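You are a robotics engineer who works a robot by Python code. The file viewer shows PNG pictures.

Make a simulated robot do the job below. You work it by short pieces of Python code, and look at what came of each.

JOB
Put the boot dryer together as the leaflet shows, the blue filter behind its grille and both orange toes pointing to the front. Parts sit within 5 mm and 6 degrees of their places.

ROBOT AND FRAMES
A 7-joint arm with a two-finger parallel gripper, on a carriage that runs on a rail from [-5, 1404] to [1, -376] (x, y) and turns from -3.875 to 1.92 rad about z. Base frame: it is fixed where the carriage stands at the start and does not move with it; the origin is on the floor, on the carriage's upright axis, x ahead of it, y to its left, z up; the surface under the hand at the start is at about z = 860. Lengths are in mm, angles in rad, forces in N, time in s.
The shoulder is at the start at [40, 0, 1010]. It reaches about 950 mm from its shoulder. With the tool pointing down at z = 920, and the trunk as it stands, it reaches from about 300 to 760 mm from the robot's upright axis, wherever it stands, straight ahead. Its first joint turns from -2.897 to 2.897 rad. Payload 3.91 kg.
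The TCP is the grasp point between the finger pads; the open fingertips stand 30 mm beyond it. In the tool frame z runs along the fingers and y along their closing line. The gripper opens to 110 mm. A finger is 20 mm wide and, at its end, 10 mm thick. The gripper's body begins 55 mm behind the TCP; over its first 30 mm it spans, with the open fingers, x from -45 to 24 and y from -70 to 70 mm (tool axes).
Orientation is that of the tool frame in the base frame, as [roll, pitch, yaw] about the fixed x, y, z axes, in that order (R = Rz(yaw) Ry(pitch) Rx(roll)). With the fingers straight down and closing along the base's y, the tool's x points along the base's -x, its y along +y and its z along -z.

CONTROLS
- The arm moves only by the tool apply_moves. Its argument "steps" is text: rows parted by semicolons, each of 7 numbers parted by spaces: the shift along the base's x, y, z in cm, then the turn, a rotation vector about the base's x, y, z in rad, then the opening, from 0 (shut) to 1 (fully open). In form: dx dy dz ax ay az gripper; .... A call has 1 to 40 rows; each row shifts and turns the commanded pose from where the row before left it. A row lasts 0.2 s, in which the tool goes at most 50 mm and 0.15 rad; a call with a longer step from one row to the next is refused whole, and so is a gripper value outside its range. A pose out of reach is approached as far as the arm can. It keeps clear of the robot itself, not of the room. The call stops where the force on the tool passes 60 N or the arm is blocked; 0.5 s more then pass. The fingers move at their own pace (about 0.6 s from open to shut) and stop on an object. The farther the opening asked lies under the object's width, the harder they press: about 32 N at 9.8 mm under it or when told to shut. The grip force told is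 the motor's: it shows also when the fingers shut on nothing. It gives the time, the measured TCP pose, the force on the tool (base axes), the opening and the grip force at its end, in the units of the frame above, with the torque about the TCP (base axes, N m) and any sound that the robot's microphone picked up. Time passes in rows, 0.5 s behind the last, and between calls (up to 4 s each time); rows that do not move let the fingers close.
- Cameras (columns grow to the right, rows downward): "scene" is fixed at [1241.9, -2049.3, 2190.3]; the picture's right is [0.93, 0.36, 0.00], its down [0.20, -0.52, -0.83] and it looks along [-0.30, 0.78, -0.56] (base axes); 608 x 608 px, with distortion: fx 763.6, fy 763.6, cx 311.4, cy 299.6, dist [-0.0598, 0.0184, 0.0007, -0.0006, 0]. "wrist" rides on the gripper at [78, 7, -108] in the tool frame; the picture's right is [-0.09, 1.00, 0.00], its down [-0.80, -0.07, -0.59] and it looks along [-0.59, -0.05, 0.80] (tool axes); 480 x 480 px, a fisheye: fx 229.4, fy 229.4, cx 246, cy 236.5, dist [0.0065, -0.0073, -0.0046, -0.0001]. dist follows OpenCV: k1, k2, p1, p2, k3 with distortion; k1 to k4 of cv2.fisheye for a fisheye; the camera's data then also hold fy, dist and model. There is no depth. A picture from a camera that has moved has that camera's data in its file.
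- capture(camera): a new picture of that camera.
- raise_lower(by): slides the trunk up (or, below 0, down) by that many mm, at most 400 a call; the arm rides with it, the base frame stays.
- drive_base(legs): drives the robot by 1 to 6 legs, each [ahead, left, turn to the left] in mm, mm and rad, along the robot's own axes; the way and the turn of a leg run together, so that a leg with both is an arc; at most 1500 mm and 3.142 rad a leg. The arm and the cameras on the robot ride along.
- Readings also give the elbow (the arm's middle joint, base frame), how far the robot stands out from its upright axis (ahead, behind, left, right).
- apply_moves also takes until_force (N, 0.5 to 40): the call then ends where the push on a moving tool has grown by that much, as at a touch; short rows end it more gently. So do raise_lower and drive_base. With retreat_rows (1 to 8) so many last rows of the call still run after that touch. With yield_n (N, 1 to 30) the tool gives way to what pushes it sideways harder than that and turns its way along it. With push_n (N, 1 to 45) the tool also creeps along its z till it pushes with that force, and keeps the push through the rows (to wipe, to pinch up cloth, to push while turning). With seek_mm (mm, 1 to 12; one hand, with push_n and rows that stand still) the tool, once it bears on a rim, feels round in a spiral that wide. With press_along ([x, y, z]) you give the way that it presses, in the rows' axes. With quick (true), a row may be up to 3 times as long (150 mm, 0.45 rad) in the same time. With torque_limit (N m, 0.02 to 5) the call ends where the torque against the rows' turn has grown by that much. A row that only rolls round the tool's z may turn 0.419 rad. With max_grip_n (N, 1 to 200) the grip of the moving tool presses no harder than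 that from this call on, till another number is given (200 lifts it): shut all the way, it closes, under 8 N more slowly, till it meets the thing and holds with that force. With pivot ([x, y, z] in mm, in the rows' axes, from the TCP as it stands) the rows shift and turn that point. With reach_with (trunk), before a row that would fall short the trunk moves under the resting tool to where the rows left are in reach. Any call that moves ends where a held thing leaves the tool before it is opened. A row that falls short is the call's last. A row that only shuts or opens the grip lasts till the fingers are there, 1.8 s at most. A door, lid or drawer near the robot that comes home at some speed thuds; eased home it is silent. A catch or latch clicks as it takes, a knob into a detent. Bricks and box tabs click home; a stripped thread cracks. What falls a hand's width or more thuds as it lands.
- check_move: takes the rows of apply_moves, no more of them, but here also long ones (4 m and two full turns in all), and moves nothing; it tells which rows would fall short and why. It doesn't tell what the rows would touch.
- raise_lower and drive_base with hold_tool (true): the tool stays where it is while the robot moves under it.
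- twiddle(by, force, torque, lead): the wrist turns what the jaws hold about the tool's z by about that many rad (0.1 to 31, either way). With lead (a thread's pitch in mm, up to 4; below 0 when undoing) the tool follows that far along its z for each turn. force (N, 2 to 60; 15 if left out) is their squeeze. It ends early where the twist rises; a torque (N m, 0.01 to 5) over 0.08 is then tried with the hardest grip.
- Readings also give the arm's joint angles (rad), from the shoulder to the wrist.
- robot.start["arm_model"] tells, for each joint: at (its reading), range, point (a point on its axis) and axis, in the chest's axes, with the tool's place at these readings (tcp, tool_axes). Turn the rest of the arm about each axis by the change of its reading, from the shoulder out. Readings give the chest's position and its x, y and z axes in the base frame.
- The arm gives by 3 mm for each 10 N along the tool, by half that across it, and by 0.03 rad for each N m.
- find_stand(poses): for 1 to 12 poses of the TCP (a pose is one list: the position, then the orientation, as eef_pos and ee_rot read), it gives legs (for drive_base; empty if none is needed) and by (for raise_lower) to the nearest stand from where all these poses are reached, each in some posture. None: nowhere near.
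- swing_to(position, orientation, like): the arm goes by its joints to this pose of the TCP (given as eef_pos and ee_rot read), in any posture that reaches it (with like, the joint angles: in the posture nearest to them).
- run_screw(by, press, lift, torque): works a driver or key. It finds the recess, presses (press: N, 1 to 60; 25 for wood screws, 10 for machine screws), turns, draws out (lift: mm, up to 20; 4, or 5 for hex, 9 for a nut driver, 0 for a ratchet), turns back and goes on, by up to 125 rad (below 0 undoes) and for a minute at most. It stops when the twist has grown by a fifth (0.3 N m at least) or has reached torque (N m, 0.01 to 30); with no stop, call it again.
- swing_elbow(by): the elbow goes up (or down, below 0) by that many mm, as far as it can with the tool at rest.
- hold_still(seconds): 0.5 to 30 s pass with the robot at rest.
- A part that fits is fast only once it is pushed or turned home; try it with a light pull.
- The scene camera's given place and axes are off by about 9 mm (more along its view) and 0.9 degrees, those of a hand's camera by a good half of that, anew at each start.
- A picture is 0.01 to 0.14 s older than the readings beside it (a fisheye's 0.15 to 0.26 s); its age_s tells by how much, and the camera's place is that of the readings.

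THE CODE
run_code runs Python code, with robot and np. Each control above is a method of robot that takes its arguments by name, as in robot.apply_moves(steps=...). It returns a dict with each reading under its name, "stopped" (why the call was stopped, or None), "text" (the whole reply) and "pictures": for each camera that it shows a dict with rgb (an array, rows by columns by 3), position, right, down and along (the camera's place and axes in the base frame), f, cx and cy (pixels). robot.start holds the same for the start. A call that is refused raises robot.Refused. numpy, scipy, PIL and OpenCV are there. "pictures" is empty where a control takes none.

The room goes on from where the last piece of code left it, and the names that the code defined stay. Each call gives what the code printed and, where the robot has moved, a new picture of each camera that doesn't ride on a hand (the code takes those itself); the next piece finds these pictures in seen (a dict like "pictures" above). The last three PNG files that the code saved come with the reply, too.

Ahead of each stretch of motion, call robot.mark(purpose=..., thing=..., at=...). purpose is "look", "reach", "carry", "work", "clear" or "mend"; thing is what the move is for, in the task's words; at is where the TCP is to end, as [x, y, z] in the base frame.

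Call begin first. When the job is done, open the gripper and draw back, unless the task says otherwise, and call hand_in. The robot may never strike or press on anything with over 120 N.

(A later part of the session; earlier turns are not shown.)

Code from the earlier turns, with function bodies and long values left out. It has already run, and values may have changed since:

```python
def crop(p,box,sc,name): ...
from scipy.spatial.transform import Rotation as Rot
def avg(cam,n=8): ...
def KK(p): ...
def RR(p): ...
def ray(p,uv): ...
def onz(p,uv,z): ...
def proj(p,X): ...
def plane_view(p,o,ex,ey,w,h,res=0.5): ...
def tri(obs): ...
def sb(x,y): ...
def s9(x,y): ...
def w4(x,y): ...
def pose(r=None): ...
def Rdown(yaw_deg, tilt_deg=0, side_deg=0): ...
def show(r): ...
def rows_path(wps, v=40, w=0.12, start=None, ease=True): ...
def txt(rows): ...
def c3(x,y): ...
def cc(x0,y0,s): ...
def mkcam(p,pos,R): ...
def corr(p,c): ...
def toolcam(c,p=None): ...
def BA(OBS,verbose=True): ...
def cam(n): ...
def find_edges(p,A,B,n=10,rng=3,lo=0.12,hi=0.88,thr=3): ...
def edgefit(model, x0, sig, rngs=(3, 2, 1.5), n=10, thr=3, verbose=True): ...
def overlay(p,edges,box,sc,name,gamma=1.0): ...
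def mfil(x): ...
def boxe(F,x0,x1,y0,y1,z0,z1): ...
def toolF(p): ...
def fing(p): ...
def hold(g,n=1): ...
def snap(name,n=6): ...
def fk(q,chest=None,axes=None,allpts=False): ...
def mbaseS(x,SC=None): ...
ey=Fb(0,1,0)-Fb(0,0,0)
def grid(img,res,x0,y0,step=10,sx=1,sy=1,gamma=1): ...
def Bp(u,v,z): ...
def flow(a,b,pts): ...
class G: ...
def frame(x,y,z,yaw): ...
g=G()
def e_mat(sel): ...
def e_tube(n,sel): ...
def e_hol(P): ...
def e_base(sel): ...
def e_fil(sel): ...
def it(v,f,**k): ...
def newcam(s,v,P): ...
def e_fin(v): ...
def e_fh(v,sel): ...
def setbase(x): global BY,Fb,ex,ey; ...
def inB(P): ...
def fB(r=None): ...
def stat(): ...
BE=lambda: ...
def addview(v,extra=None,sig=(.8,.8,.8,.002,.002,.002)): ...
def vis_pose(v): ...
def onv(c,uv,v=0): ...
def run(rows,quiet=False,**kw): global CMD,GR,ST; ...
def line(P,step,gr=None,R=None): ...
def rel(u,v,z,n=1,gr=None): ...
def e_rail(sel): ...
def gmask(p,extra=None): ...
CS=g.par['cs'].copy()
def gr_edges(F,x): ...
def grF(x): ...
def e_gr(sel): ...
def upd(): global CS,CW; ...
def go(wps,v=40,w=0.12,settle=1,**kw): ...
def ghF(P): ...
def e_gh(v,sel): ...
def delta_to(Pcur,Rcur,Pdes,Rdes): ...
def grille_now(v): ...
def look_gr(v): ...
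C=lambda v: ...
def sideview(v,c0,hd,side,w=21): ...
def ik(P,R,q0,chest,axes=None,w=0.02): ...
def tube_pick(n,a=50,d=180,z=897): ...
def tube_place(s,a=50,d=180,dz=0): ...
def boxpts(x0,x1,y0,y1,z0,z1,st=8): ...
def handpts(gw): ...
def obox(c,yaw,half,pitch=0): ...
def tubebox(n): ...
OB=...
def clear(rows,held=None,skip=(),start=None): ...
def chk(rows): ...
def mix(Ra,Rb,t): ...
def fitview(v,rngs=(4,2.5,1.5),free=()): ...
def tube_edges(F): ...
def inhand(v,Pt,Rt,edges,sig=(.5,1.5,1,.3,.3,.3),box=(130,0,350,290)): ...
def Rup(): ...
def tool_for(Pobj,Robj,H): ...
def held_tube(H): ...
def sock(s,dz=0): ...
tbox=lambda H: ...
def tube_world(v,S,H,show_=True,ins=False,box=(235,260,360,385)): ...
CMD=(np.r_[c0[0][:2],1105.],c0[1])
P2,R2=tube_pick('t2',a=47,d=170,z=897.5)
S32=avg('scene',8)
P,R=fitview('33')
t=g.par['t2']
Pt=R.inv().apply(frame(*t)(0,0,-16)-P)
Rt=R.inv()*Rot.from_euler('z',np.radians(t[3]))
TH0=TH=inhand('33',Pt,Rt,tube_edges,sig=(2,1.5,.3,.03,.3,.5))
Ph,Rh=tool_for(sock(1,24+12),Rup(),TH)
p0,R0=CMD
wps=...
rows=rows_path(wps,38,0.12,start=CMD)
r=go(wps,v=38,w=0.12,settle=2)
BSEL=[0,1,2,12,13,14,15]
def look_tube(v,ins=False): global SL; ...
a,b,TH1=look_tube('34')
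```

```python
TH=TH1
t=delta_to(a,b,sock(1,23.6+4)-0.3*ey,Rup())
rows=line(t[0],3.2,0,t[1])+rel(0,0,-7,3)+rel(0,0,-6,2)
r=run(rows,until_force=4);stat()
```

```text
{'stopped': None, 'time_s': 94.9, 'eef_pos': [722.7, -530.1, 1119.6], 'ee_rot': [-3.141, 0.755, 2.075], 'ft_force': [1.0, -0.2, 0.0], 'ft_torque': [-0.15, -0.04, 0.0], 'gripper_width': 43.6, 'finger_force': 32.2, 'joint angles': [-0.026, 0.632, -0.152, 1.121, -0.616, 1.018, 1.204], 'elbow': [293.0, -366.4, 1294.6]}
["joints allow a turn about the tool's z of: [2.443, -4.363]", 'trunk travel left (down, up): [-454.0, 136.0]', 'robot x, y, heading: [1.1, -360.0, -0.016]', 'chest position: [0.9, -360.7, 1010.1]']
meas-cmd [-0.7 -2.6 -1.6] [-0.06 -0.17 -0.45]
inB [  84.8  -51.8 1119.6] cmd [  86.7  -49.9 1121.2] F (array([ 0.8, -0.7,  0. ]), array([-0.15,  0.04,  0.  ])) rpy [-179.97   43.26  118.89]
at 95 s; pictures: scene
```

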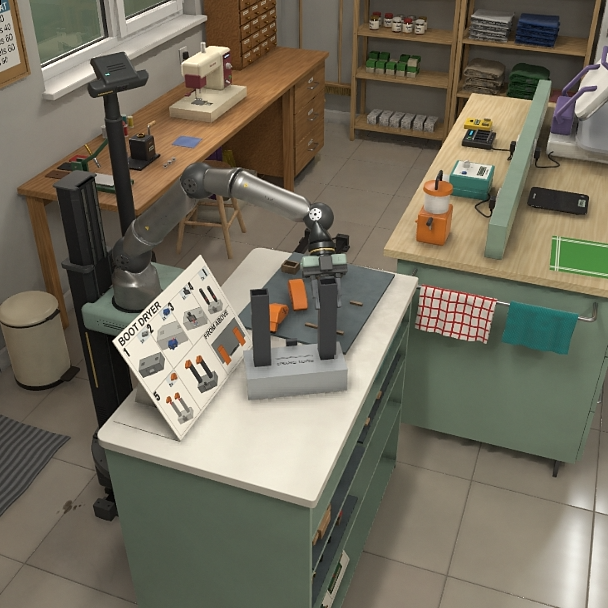

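```python
robot.mark(purpose='work',thing='second tube',at=tool_for(sock(1),Rup(),TH)[0].tolist())
r=run(rel(0,-0.4,-4,1)+rel(0,0,-24,7),until_force=22);stat()
a,b,_=look_tube('35',ins=True)
r=run(rel(0,0,2.2,2)+hold(0,2),until_force=4);stat()
```

```text
{'stopped': "stopped in row 8: the force on the tool changed by as much as was asked; the commanded pose now lies on the row's line, as far along as the tool got", 'time_s': 97.2, 'eef_pos': [721.3, -530.1, 1105.8], 'ee_rot': [3.138, 0.757, 2.076], 'ft_force': [0.6, -0.2, 2.0], 'ft_torque': [-0.12, -0.04, 0.07], 'gripper_width': 43.6, 'finger_force': 31.8, 'joint angles': [-0.037, 0.634, -0.164, 1.159, -0.625, 0.979, 1.23], 'elbow': [297.6, -361.7, 1293.7]}
["joints allow a turn about the tool's z of: [2.443, -4.363]", 'trunk travel left (down, up): [-455.0, 135.0]', 'robot x, y, heading: [1.1, -360.0, -0.016]', 'chest position: [0.9, -360.7, 1009.9]', "stopped in row 8: the force on the tool changed by as much as was asked; the commanded pose now lies on the row's line, as far along as the tool got"]
meas-cmd [-2.3 -2.2  5.7] [-0.08 -0.38 -0.23]
inB [  83.6  -51.1 1105.8] cmd [  86.7  -50.3 1100.1] F (array([ 0.4, -0.5,  2. ]), array([-0.12,  0.02,  0.07])) rpy [179.79  43.37 118.95]
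35 cost (np.float64(0.956516525555048), 30) vis [ 722.2 -528.7 1105. ] vis-meas [ 0.9  1.4 -0.8] [-0.12  0.04  0.06]
by hand pose: shoulder [ 85.6 -60.1 933.2] tip [ 85.7 -60.1 909.6] top [  84.9  -59.3 1153.2]
x [ 0.37 -0.22 -0.5   0.26 -0.03  0.11 43.46 31.98 35.   23.   23.6 ]
sd [0.11 0.45 0.34 0.24 0.27 0.06 0.12 0.29 0.1  0.2  0.5 ]
res [(10, -0.08), (10, 0.05), (10, 0.04), (10, -0.02), (10, -0.01), (10, 0.12), (10, 0.01), (10, 0.0)]
shoulder [ 85.3 -60.6 933. ] tip [ 85.3 -60.7 909.4] top [  84.9  -58.8 1153. ] rot err [-0.35 -0.29  0.13]
{'stopped': None, 'time_s': 98.2, 'eef_pos': [722.4, -530.7, 1107.6], 'ee_rot': [3.138, 0.75, 2.074], 'ft_force': [0.8, -0.7, -0.2], 'ft_torque': [-0.06, 0.01, 0.0], 'gripper_width': 43.6, 'finger_force': 31.5, 'joint angles': [-0.028, 0.635, -0.159, 1.147, -0.614, 0.988, 1.216], 'elbow': [297.5, -363.1, 1292.0]}
['mean force: [0.25, -0.14, -0.71]', "joints allow a turn about the tool's z of: [2.443, -4.363]", 'trunk travel left (down, up): [-455.0, 135.0]', 'robot x, y, heading: [1.1, -360.0, -0.016]', 'chest position: [0.9, -360.7, 1010.1]']
meas-cmd [-1.2 -2.8  5.3] [ 0.27 -0.18 -0.35]
inB [  84.3  -52.2 1107.6] cmd [  86.7  -50.3 1102.3] F (array([ 0.1, -0.2, -0.7]), array([-0.05,  0.04,  0.  ])) rpy [179.79  42.97 118.83]
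at 98 s; pictures: scene, a.png, b.png
```

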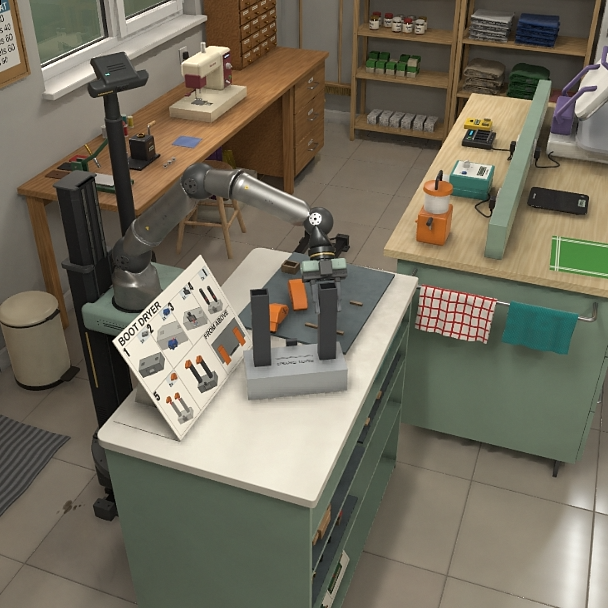

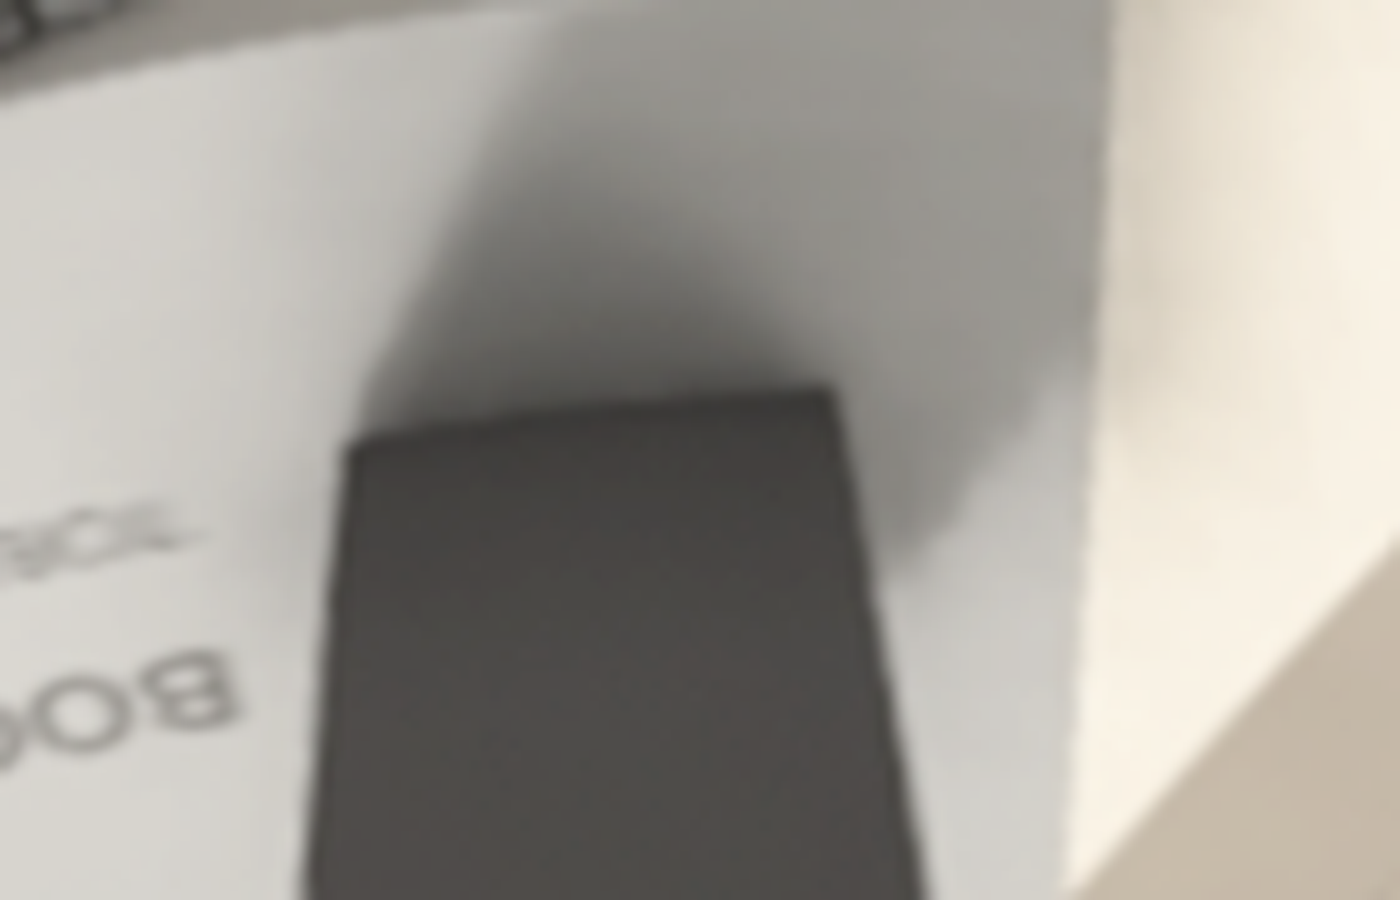

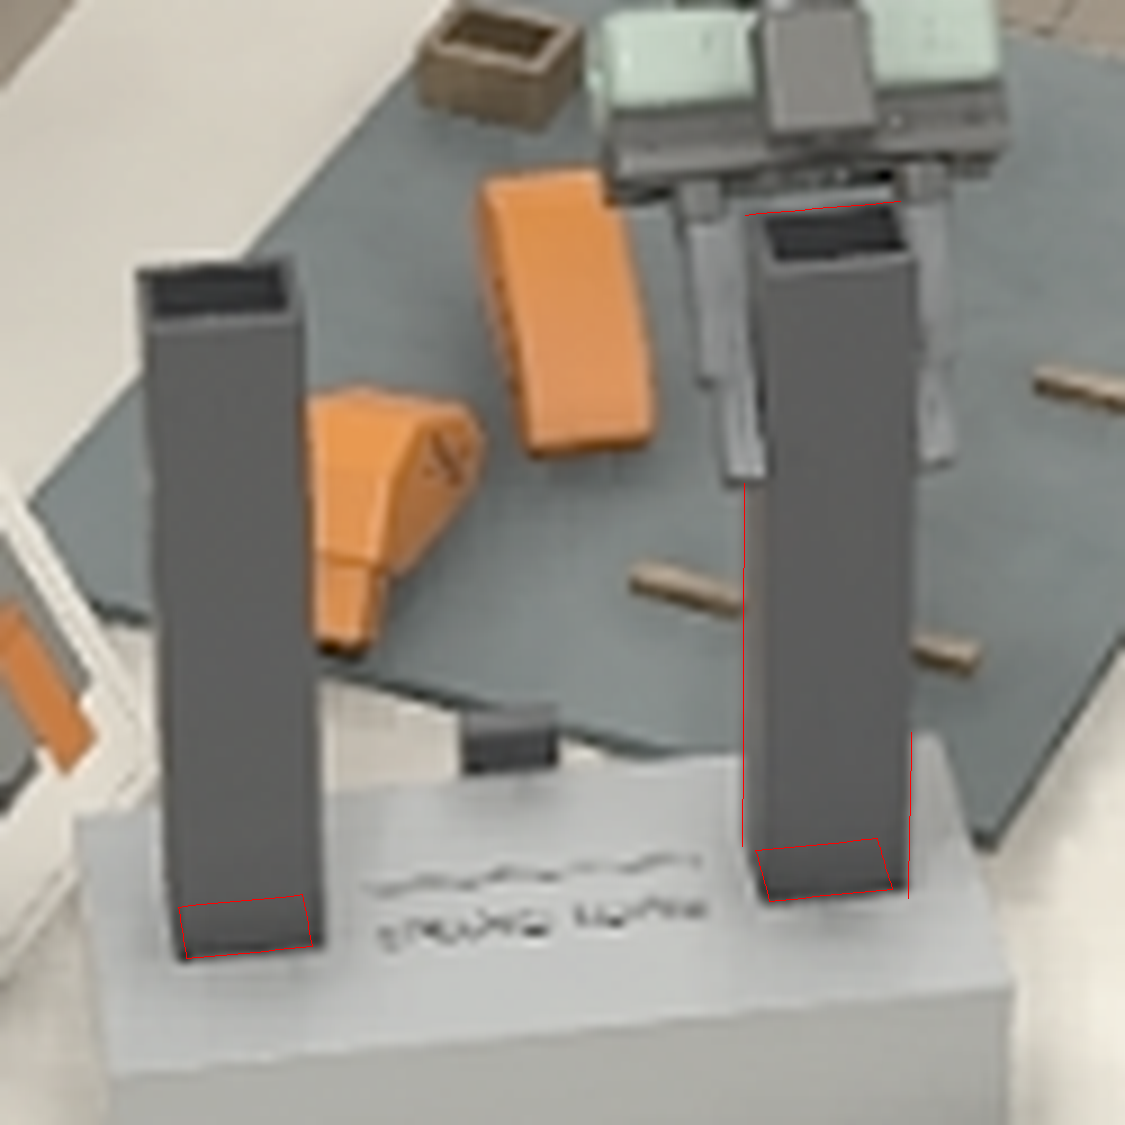

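```python
CMD=(np.r_[CMD[0][:2],1108.6],CMD[1])
r=run(rel(0,0,-3.2,2),quiet=True);stat()
robot.mark(purpose='clear',thing='second tube',at=(CMD[0]+60*ey+[0,0,15]).tolist())
r=run(hold(0.56,1),quiet=True);stat()
del OB['t2'];OB['tubeR']=obox(sock(1,110),BY,[22,16,110])
g.add('o1',[507.8,-391.3,892,93.5,37.5],[9,9,9,4,4]);g.add('o2',[506.3,-200.8,892,-57.8,37.5],[9,9,9,4,4])
# half width, first slot f, slot pitch, slot half w, slot h0, slot h1, heel f, rear top h, ridge f, ridge h, spigot half w, half d, length
g.add('toe',[21,23.7,12,2,31.5,44,-16,28,0.7,47,17.5,11.5,22],[2,3,.5,.5,3,3,1,3,3,3,.4,.4,3])
def toeRT(x): return np.array(x[:3]),Rot.from_euler('yz',np.radians([x[4],x[3]]))
def toe_edges(F,t,keys):
    w,f0,df,sw,h0,h1,hf,rh,gf,gh_,pw,pd,L=t;E=[]
    for k in keys:
        if k in('sL','sR'):
            y=w if k=='sL' else -w
            for i in range(4):
                f=f0+i*df;E+=[(F(f-sw,y,h0),F(f-sw,y,h1)),(F(f+sw,y,h0),F(f+sw,y,h1)),(F(f-sw*.5,y,h0),F(f+sw*.5,y,h0)),(F(f-sw*.5,y,h1),F(f+sw*.5,y,h1))]
        if k=='heel': E+=[(F(hf,-18,0),F(hf,18,0))]
        if k=='rt': E+=[(F(hf,-18,rh),F(hf,18,rh))]
        if k=='ridge': E+=[(F(gf,-18,gh_),F(gf,18,gh_))]
        if k=='pb': E+=[(F(-pd,-pw,-L),F(-pd,pw,-L))]
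        for s,n in ((1,'L'),(-1,'R')):
            if k=='pr'+n: E+=[(F(-pd,s*pw,-L),F(-pd,s*pw,-9))]
            if k=='pf'+n: E+=[(F(pd,s*pw,-L),F(pd,s*pw,-7))]
            if k=='ps'+n: E+=[(F(-pd,s*pw,-L),F(pd,s*pw,-L))]
    return E
def e_toe(n,keys):
    def f(P):
        o,R=toeRT(P[n]);M=R.as_matrix();return toe_edges(lambda *q:o+M@np.array(q),P['toe'],keys)
    return f
n0=len(g.items)
it('7',e_toe('o1',['sR','psR','pfR']));it('8c',e_toe('o1',['sR','psR','pfR','pb','ridge']));it('9',e_toe('o1',['pb','psR','prL','heel','rt']));it('14',e_toe('o1',['ridge','rt']))
it('24',e_toe('o1',['sR']));it('26',e_toe('o1',['sR']));it('32',e_toe('o1',['sR','psR','pfR','prR']));it('33',e_toe('o1',['sR','psR','pfR','prR']));it('0',e_toe('o1',['sL','ridge']))
it('6',e_toe('o2',['sL','pb','psL','prR','pfL']));it('15c',e_toe('o2',['pb','psL','prR','heel','rt','ridge']));it('24',e_toe('o2',['sL','pb','psL','pfL','rt','ridge']));it('26',e_toe('o2',['sL','pb','psL','pfL','rt','ridge']))
it('32',e_toe('o2',['sL','psL','pfL']));it('1',e_toe('o2',['pb','prL','prR','heel','rt','ridge']));it('0',e_toe('o2',['sR','ridge','rt']))
its=g.items[n0:];allit=g.items;g.items=its
for rng in (2,1.5,1.2):
    g.extract(rng);print(g.solve(['o1','o2','toe'],its))
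g.rep(['o1','o2','toe'])
g.draw('26',(280,10,460,260),5,'a.png');g.draw('8c',(30,0,170,140),7,'b.png');g.draw('9',(70,0,230,120),7,'c.png')
g.items=allit
```

```text
meas-cmd [-0.6 -2.5  1.4] [ 0.31 -0.26 -0.27]
inB [  84.9  -52.2 1106.8] cmd [  86.7  -50.3 1105.4] F (array([ 0.5, -1.1,  0.8]), array([-0.09,  0.06,  0.01])) rpy [179.68  42.97 118.83]
meas-cmd [-0.8 -2.6 -1.2] [ 0.14 -0.3  -0.25]
inB [  84.7  -52.2 1104.2] cmd [  86.7  -50.3 1105.4] F (array([ 0. , -0.5,  0.4]), array([0.  , 0.02, 0.01])) rpy [179.74  43.14 118.89]
(np.float64(237.92871262176834), 722)
(np.float64(199.63647820130674), 724)
(np.float64(185.311336140314), 729)
o1 [ 507.671 -391.133  893.635   93.742   38.791] +- [0.142 0.258 0.336 0.154 0.259]
o2 [ 506.62  -199.428  893.729  -58.397   38.569] +- [0.154 0.276 0.314 0.173 0.262]
toe [ 21.828  23.533  12.022   2.356  31.064  44.926 -16.327  26.748  -0.863  47.644  17.904  10.969  25.701] +- [0.105 0.271 0.038 0.041 0.41  0.406 0.575 0.259 0.321 0.38  0.163 0.152 0.448]
at 100 s; pictures: scene, a.png, b.png, c.png
```

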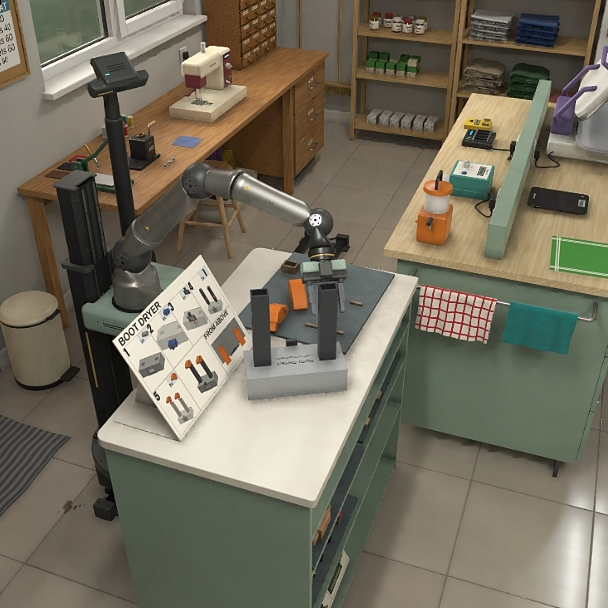

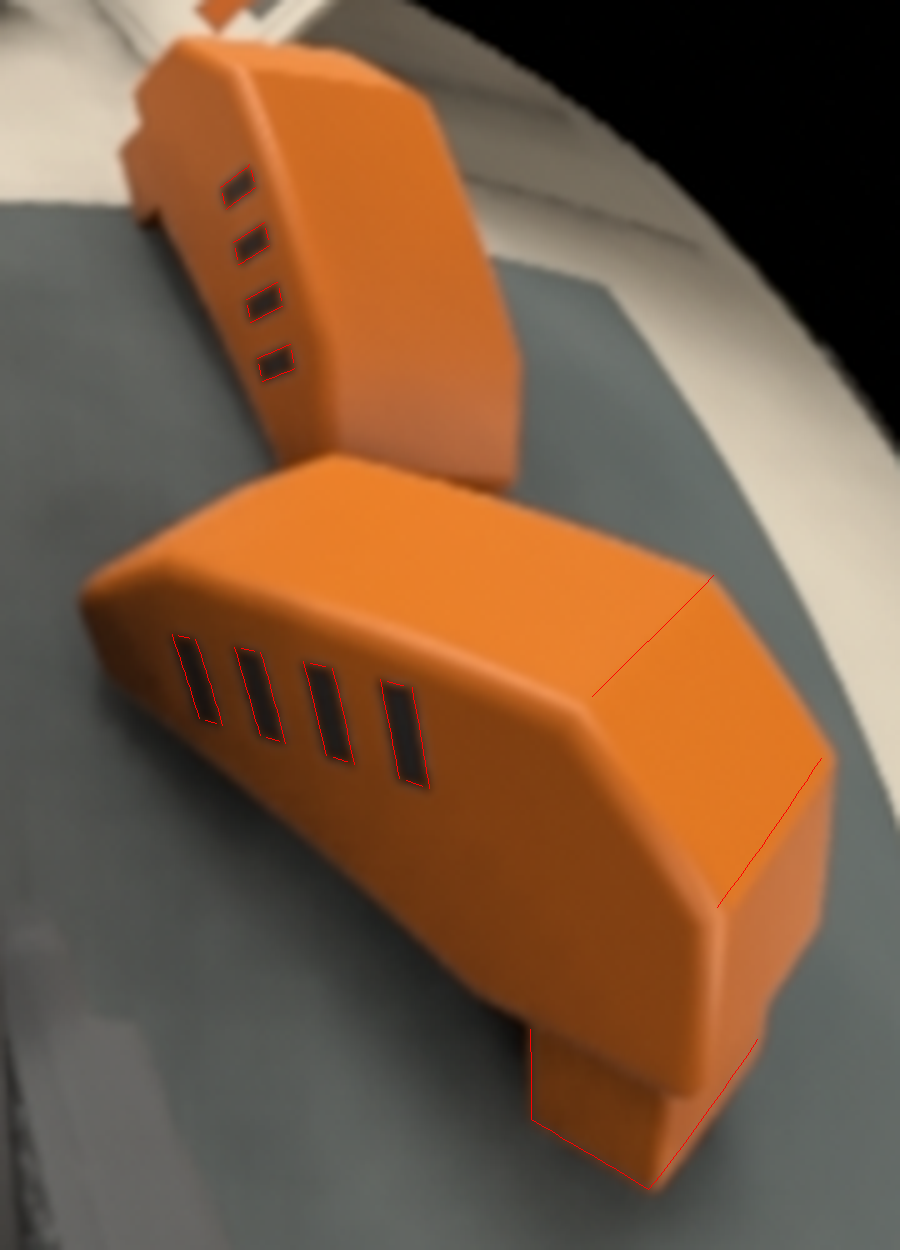

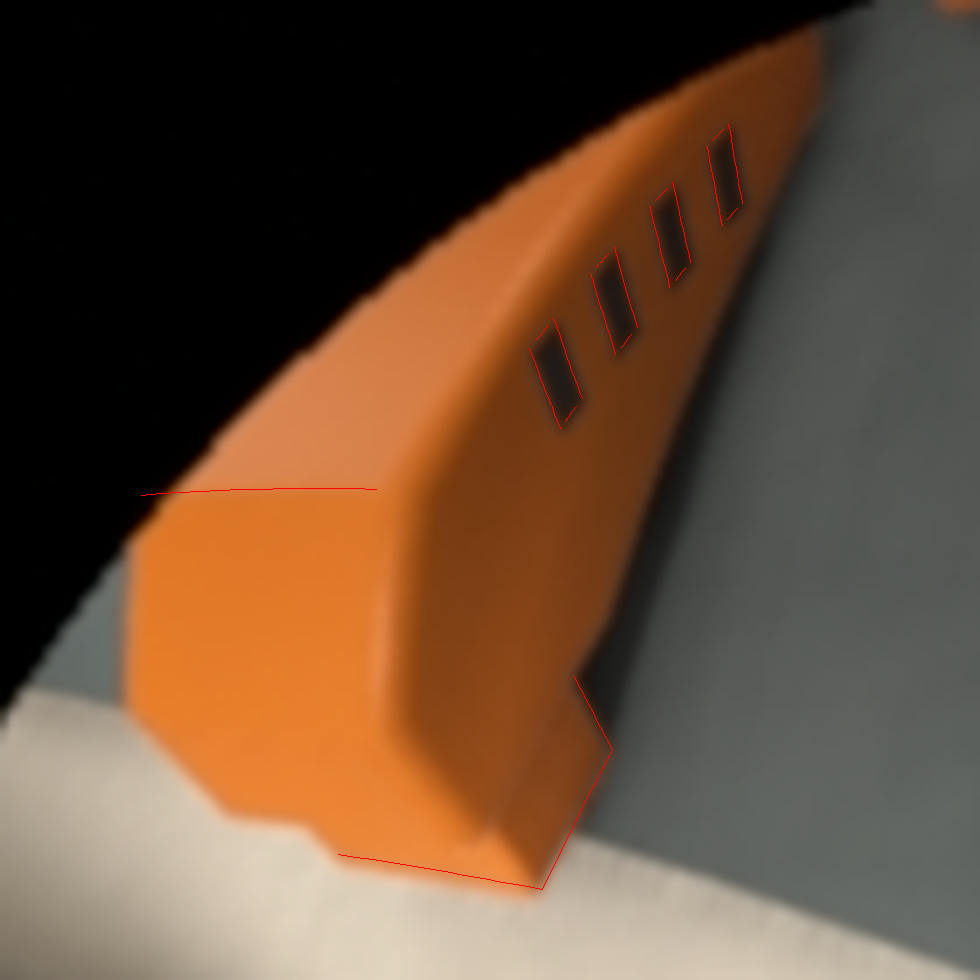

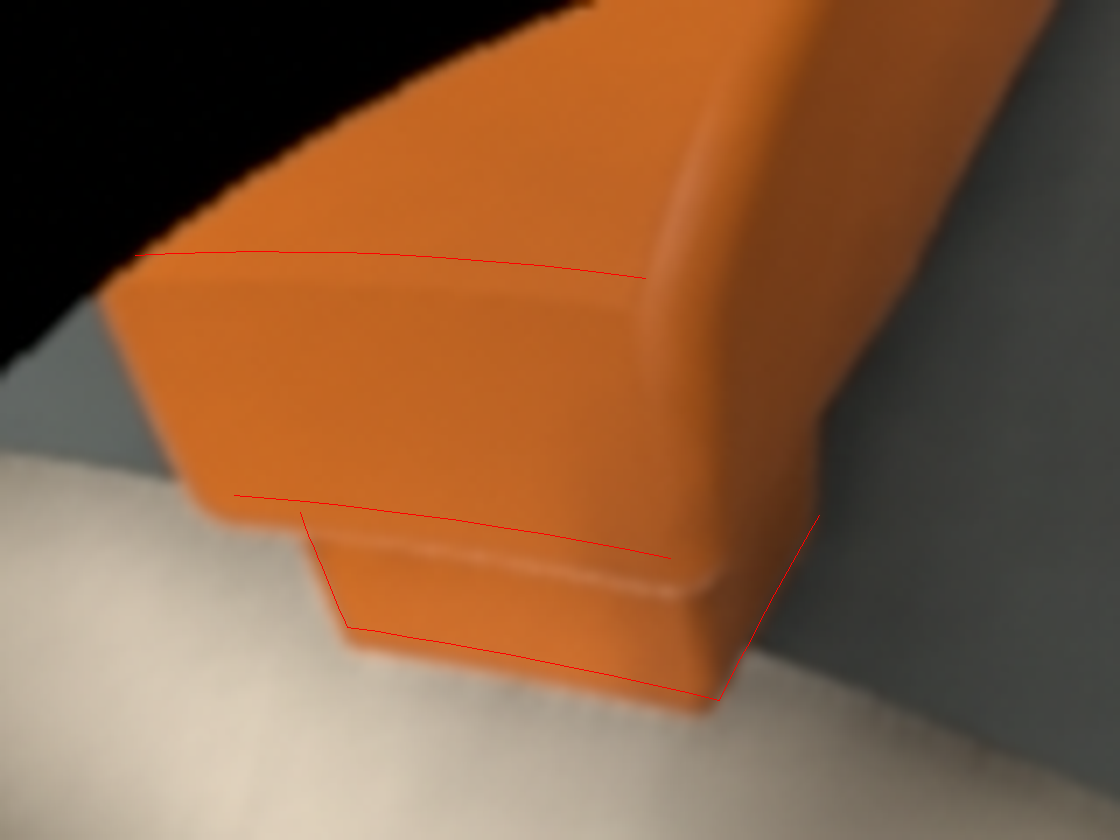

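```python
g.prior['toe'][:]=g.par['toe'][:]=[22,24,12,2.3,33,47,-16,28,0,50,17.5,11.5,23.6];g.sig['toe'][10:]=[.15,.15,1];g.sig['toe'][6]=.3
for n in ('o1','o2'):
    o,R=toeRT(g.par[n]);g.par[n][:3]=o+R.apply([-0.6,0,-2])
for i in its:
    if i['v'] in ('9','8c'): i['thr']=1.2
vs=sorted({i['v'] for i in its});rel_items=[i for i in allit if i['v'] in vs]
for rng in (2.5,1.5,1.2):
    g.items=its;g.extract(rng);g.items=allit;print(g.solve(['o1','o2','toe']+['v'+v for v in vs],rel_items))
g.rep(['o1','o2','toe'])
for n in ('o1','o2'):
    o,R=toeRT(g.par[n]);print(o+R.apply([11.5,0,-g.par['toe'][12]]))
g.items=its
g.draw('26',(280,10,460,260),5,'a.png');g.draw('15c',(30,70,140,190),8,'b.png');g.draw('9',(70,0,230,120),7,'c.png')
g.items=allit
```

```text
(np.float64(370.0352286857534), 2194)
(np.float64(323.7035862908014), 2202)
(np.float64(304.42522073265314), 2200)
o1 [ 507.548 -391.93   894.151   93.509   38.477] +- [0.149 0.185 0.261 0.138 0.205]
o2 [ 506.35  -199.63   894.273  -58.492   38.383] +- [0.132 0.177 0.218 0.135 0.197]
toe [ 21.948  24.276  12.038   2.38   30.87   44.729 -17.301  26.755   0.804  46.92   17.514  11.59   26.276] +- [0.128 0.214 0.036 0.037 0.296 0.292 0.175 0.173 0.277 0.242 0.085 0.075 0.251]
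[ 507.997 -399.263  866.425]
[ 502.535 -193.406  866.535]
at 100 s; pictures: a.png, b.png, c.png
```

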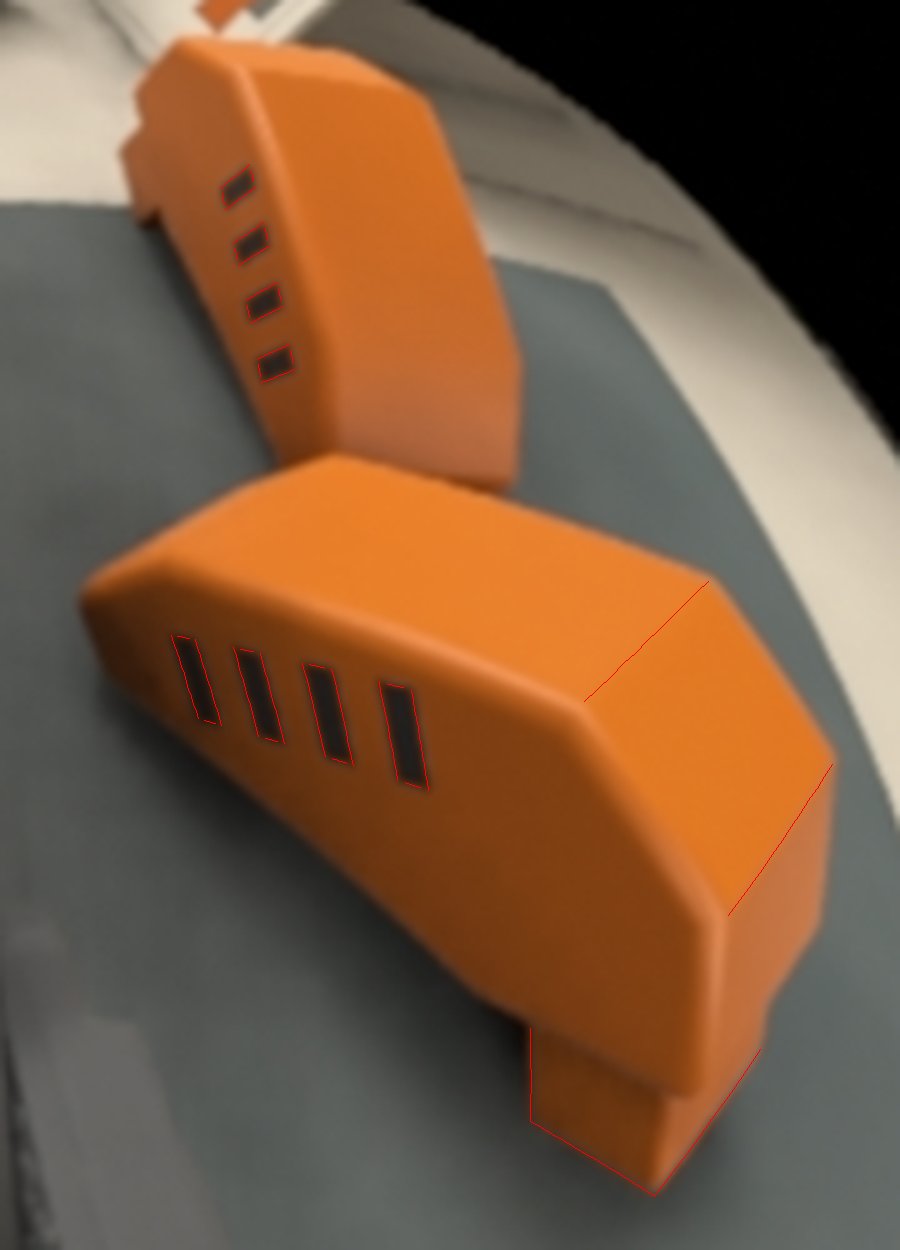

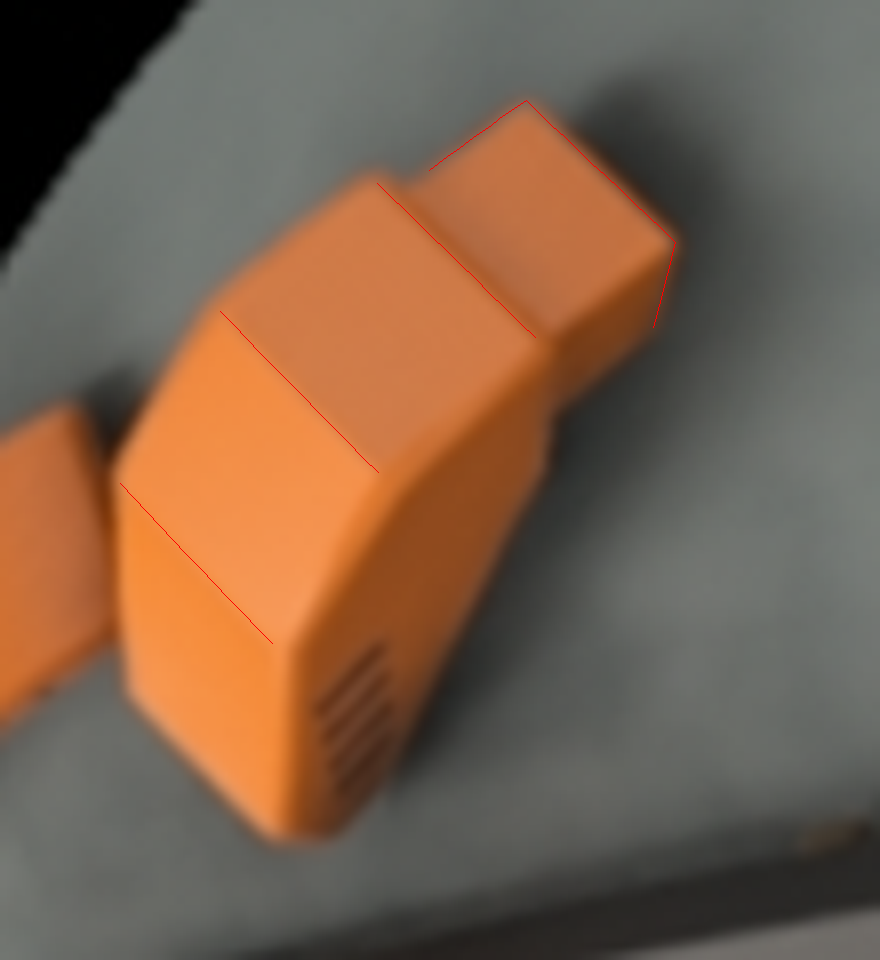

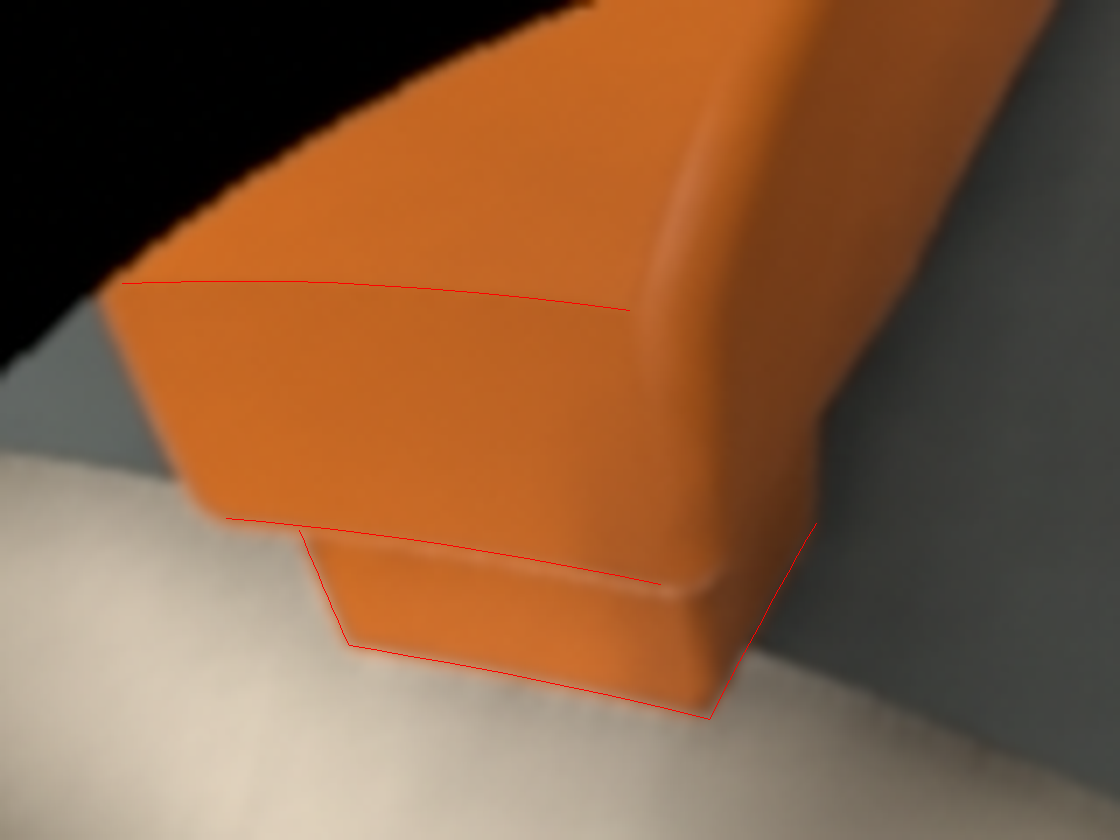

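```python
def toe_grasp(lean,f,h): return np.array([f,0,h*1.]),Rdown(180,lean)
def toe_pick(n,G_): o,R=toeRT(g.par[n]);return o+R.apply(G_[0]),R*G_[1]
def Rtoe(): return Rot.from_euler('z',np.radians(BY+90))
def toe_place(s,G_,dz=0): return sock(s,222.6+dz)+Rtoe().apply(G_[0]),Rtoe()*G_[1]
G1=toe_grasp(3,9,33);G2=toe_grasp(13,11,34)
for n in ('1','2'):
    o,R=toeRT(g.par['o'+n]);OB['toe'+n]=(o+R.apply([36,0,23]),R,np.array([54,22,27.]))
for cz in (1010,1140):
    for nm,(P,R),q7 in [('p1',toe_pick('o1',G1),-1),('p2',toe_pick('o2',G2),1),('L',toe_place(-1,G1,45),-2),('R',toe_place(1,G2,40),-2)]:
        q,e=ik(P,R,np.array([0,.7,0,1.1,0,1.2,q7]),[1,-361,cz]);print(cz,nm,P.round(),q.round(2),round(e,1))
P3,R3=toe_pick('o1',G1);pre=P3+R3.apply([0,0,-25])+[0,0,38];p0,R0=CMD
print(np.degrees((R3*R0.inv()).as_rotvec()))
wps=[(p0+65*ey+[0,0,10],R0,0.56),([605,-365,1075],mix(R0,R3,0.5),0.56),(pre+[8,4,22],mix(R0,R3,0.95),0.56),(pre,R3,0.56)]
rows=rows_path(wps+[(P3,R3,0.55)],40,0.13,start=CMD);clear(rows);chk(rows)
```

```text
1010 p1 [ 506. -364.  914.] [-0.3   0.51 -0.    1.95 -0.83  1.06 -0.78] 0.0
1010 p2 [ 522. -225.  914.] [-0.01  0.73  0.    1.62  0.74  1.42  0.66] 0.0
1010 L [ 574. -612. 1234.] [ 0.41  0.59 -0.    0.7  -0.03  1.81 -2.52] 0.0
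1010 R [ 721. -527. 1230.] [ 0.17  0.9  -0.03  0.2  -0.16  1.77 -2.34] 33.5
1140 p1 [ 506. -364.  914.] [-0.3   0.79 -0.    1.94 -0.98  0.89 -0.53] 0.0
1140 p2 [ 522. -225.  914.] [-0.01  0.97  0.    1.59  0.77  1.27  0.51] 0.0
1140 L [ 574. -612. 1234.] [ 0.41  0.51 -0.    1.21 -0.03  1.38 -2.5 ] 0.0
1140 R [ 721. -527. 1230.] [ 0.17  0.87 -0.    0.6  -0.17  1.53 -2.27] 0.0
[-30.884 105.37  117.596]
27 rows [((7.0, 0), ('fing', 'tubeR')), ((8.1, 25), ('fing', 'toe1')), ((20.3, 26), ('fing', 'table')), ((28.0, 0), ('body', 'tubeR')), ((32.3, 26), ('body', 'toe2')), ((35.6, 26), ('body', 'toe1'))]
every row is in reach
at 100 s; pictures: scene
```

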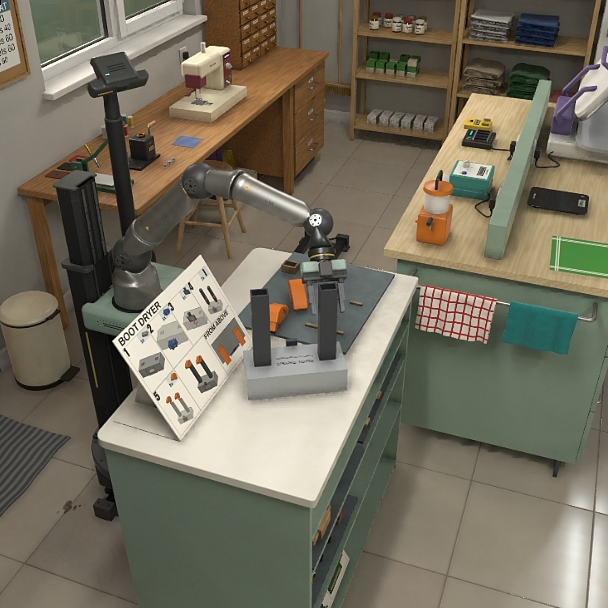

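```python
robot.mark(purpose='reach',thing='first orange toe',at=P3.tolist())
r=go(wps,v=40,w=0.13,settle=2)
p=snap('36');S36=avg('scene',10)
addview('36',sig=(1.5,1.5,1.5,.003,.003,.003))
def e_toeside(n):
    def f(P):
        o,R=toeRT(P[n]);M=R.as_matrix();F=lambda *q:o+M@np.array(q);return toe_sides(F,P['tw'][0])
    return f
def toe_sides(F,w): return [(F(-15,s*w,26),F(1,s*w,44)) for s in (-1,1)]+[(F(3,s*w,44.5),F(30,s*w,48.5)) for s in (-1,1)]
g.add('tw',[21.8],1.5)
it('36',e_mat([0,1,3]));it('36',e_base([2,3,6,7]));it('36',e_rail([0,1,3,4]));it('36',e_toe('o1',['ridge','rt']),thr=1.2);it('36',e_toeside('o1'))
P,R=fitview('36',free=['tw']);print(np.degrees((R*R3.inv()).as_rotvec()),g.par['tw'])
g.draw('36',(0,0,480,320),3,'a.png',.8)
overlay(corr(S36,CS),boxe(frame(*sock(-1),BY),-22,22,-16,16,0,220)+boxe(frame(*sock(1),BY),-22,22,-16,16,0,220),(235,260,360,385),9,'b.png',.7)
```

```text
{'stopped': None, 'time_s': 105.2, 'eef_pos': [503.9, -349.5, 969.7], 'ee_rot': [-3.135, -0.727, -1.519], 'ft_force': [-0.9, 0.0, 0.1], 'ft_torque': [-0.02, 0.02, -0.02], 'gripper_width': 61.5, 'finger_force': 0.1, 'joint angles': [-0.143, 0.429, 0.23, 1.906, -0.848, 1.229, -0.805], 'elbow': [229.7, -327.5, 1338.4]}
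['mean force: [-0.26, -0.01, -0.65]', "joints allow a turn about the tool's z of: [4.014, -2.269]", 'trunk travel left (down, up): [-455.0, 135.0]', 'robot x, y, heading: [1.1, -360.0, -0.016]', 'chest position: [0.8, -360.7, 1010.1]']
meas-cmd [-0.9 -1.6 -1.4] [-0.16 -0.29 -0.29]
36 cost (np.float64(19.604294684290494), 141) vis [ 504.4 -348.9  969.5] vis-meas [ 0.5  0.6 -0.2] [-0.17  0.1   0.14]
[-0.333 -0.19  -0.15 ] [21.993]
at 105 s; pictures: scene, a.png, b.png
```

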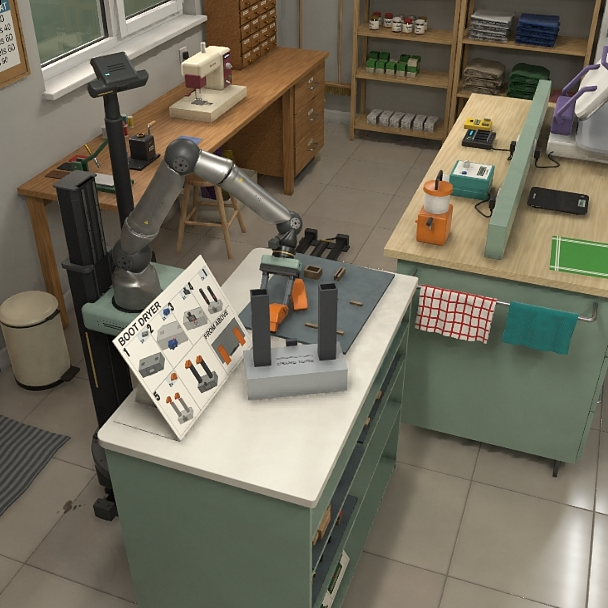

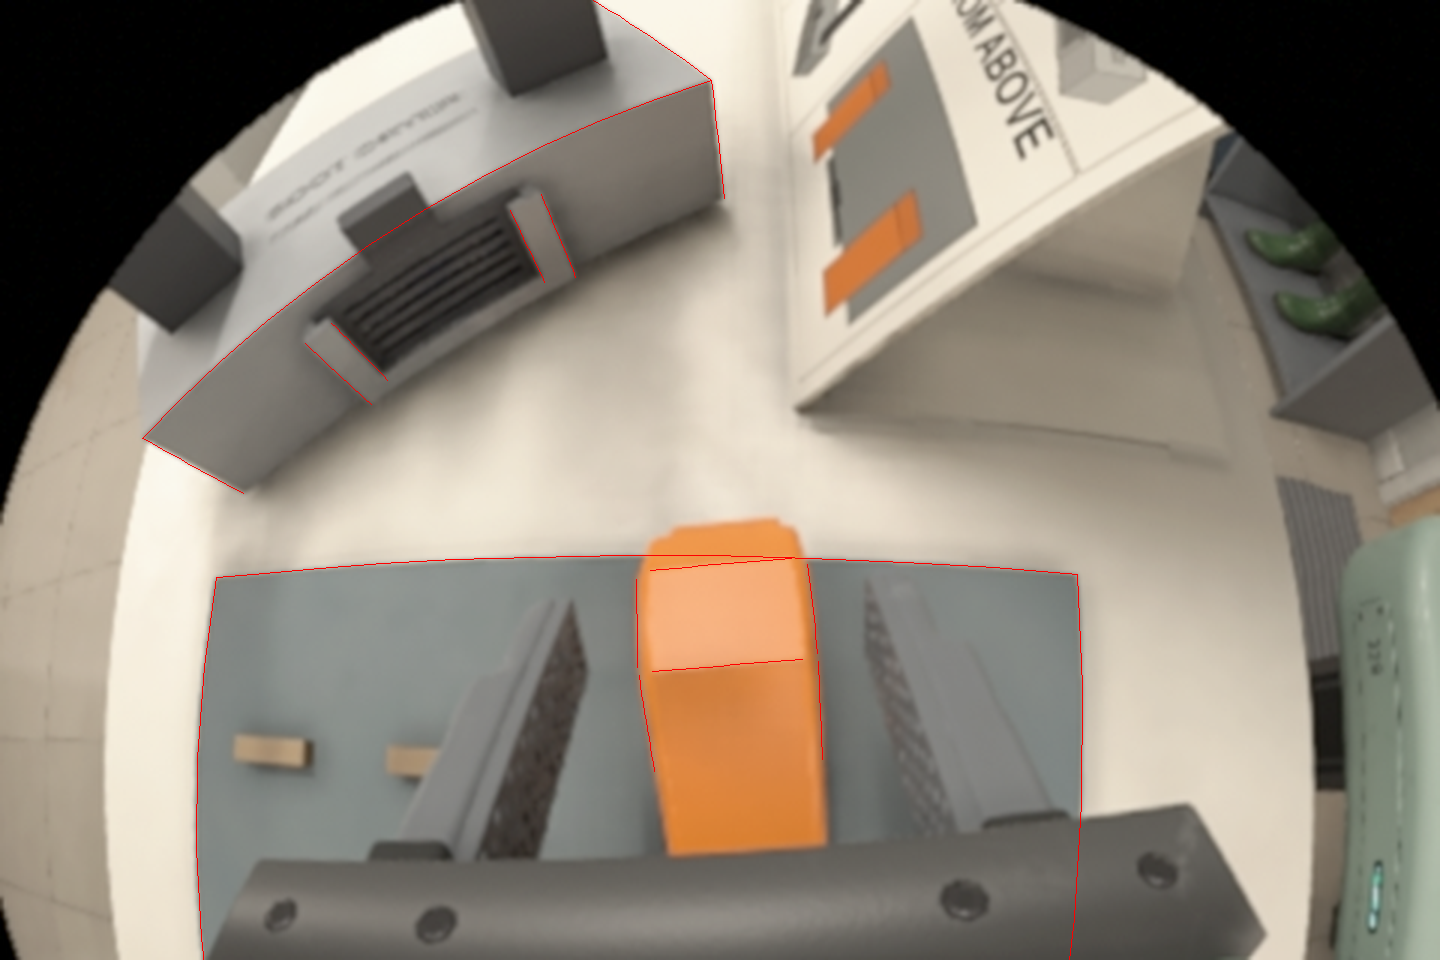

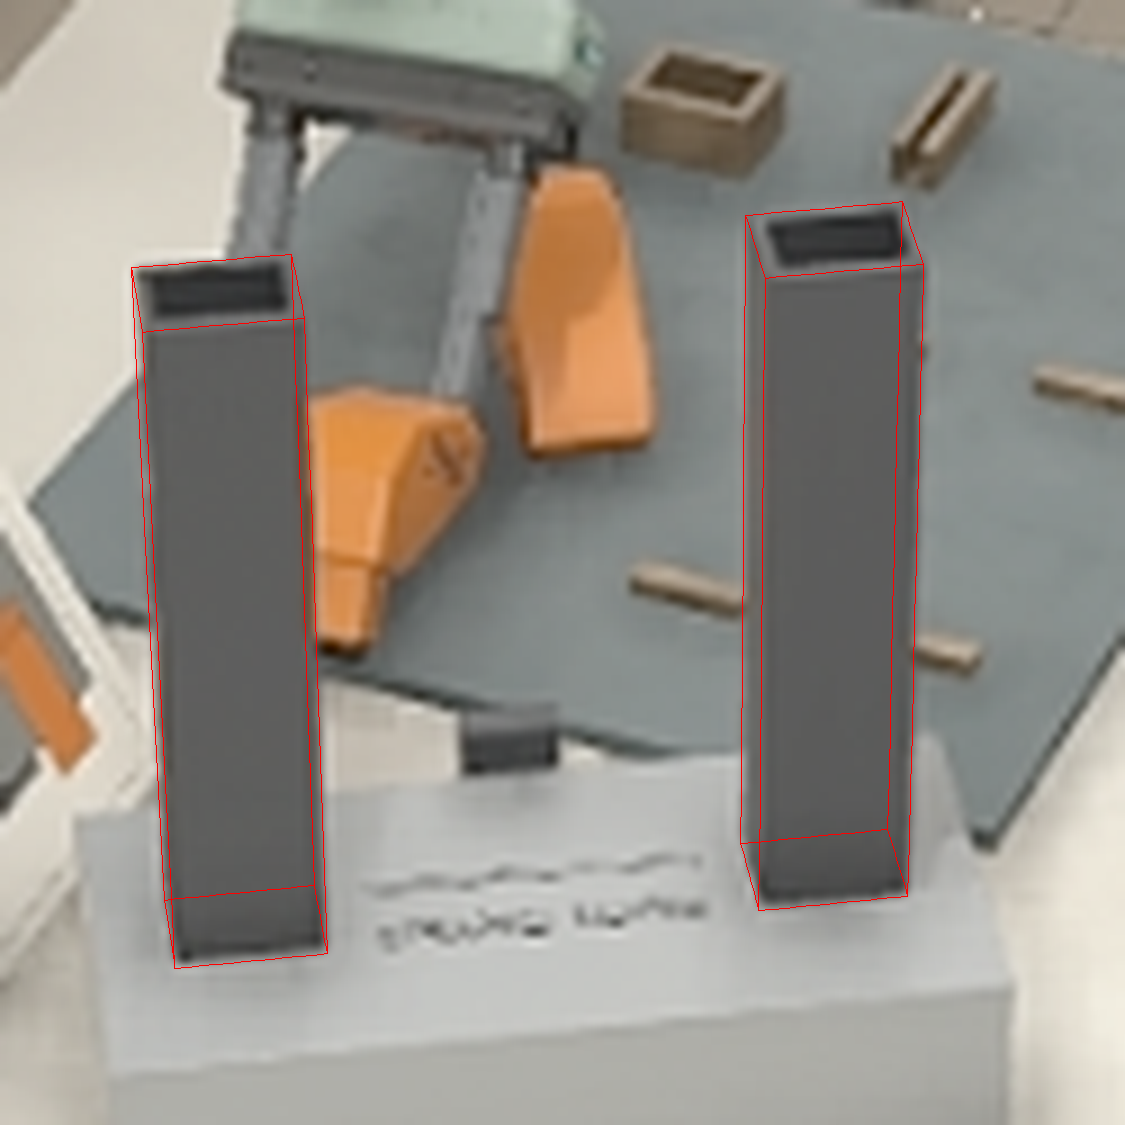

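```python
a=delta_to(P,R,P3,R3)
r=go([(a[0]+[0,6,22],a[1],0.56),(*a,0.55)],v=16,settle=0)
assert r['stopped'] is None and np.linalg.norm(r['ft_force'])<3 and np.linalg.norm(pose()[0]-P3)<4
r=run(hold(0,3))
p=snap('37');obx=lambda H:H[0]+H[1].apply(boxpts(-19,90,-24,24,-28,52,200))
o,Ro=toeRT(g.par['o1']);H=(R3.inv().apply(o-P3),R3.inv()*Ro)
addview('37',obx(H),sig=(1.5,1.5,1.5,.003,.003,.003));it('37',e_mat([0,1,3]));it('37',e_base([2,6,7]));it('37',e_rail([0,1,3,4]))
P,R=fitview('37')
H=(R.inv().apply(o-P),R.inv()*Ro);print(H[0],np.degrees(H[1].as_euler('xyz')))
tedges=lambda F:toe_edges(F,g.par['toe'],['ridge','rt','pb'])+toe_sides(F,22)
OH=inhand('37',*H,tedges,sig=(.7,2,.5,.5,.2,.5),box=(160,130,330,290));print(OH[0],np.degrees(OH[1].as_euler('xyz')))
g.draw('37',(0,0,480,320),3,'b.png',.8)
```

```text
{'stopped': None, 'time_s': 106.9, 'eef_pos': [504.5, -364.9, 914.2], 'ee_rot': [-3.139, -0.718, -1.519], 'ft_force': [0.5, 0.1, -0.9], 'ft_torque': [0.01, 0.02, 0.01], 'gripper_width': 61.5, 'finger_force': 0.3, 'joint angles': [-0.11, 0.518, 0.23, 1.95, -0.92, 1.131, -0.714], 'elbow': [259.6, -330.5, 1322.0]}
["joints allow a turn about the tool's z of: [5.411, -2.443]", 'trunk travel left (down, up): [-455.0, 135.0]', 'robot x, y, heading: [1.1, -360.0, -0.016]', 'chest position: [0.8, -360.7, 1010.5]']
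meas-cmd [-1.8 -1.5 -1.8] [ 0.01 -0.28 -0.59]
{'stopped': None, 'time_s': 107.8, 'eef_pos': [504.5, -365.0, 913.9], 'ee_rot': [-3.137, -0.717, -1.51], 'ft_force': [-0.5, 0.0, 0.7], 'ft_torque': [-0.04, 0.01, -0.04], 'gripper_width': 43.0, 'finger_force': 31.9, 'joint angles': [-0.11, 0.517, 0.23, 1.953, -0.923, 1.126, -0.716], 'elbow': [259.5, -331.7, 1324.0]}
['mean force: [0.02, 0.03, -0.02]', "joints allow a turn about the tool's z of: [5.411, -2.443]", 'trunk travel left (down, up): [-455.0, 135.0]', 'robot x, y, heading: [1.1, -360.0, -0.016]', 'chest position: [0.8, -360.7, 1010.5]']
meas-cmd [-1.8 -1.6 -2.1] [ 0.07 -0.36 -0.  ]
37 cost (np.float64(10.350491550357944), 88) vis [ 505.1 -364.4  914.4] vis-meas [0.6 0.6 0.5] [-0.29  0.16  0.06]
[ 7.316 -0.665 33.433] [-179.848    2.881 -179.847]
x [ 0.26  0.7  -0.24  0.11  0.17  0.58]
sd [0.09 0.25 0.16 0.41 0.1  0.24]
res [(10, -0.29), (10, 0.37), (10, -0.06), (10, 0.08), (10, -0.16), (10, 0.16), (10, -0.01)]
[ 7.045  0.038 33.654] [-179.763    2.711  179.573]
at 108 s; pictures: scene, a.png, b.png
```

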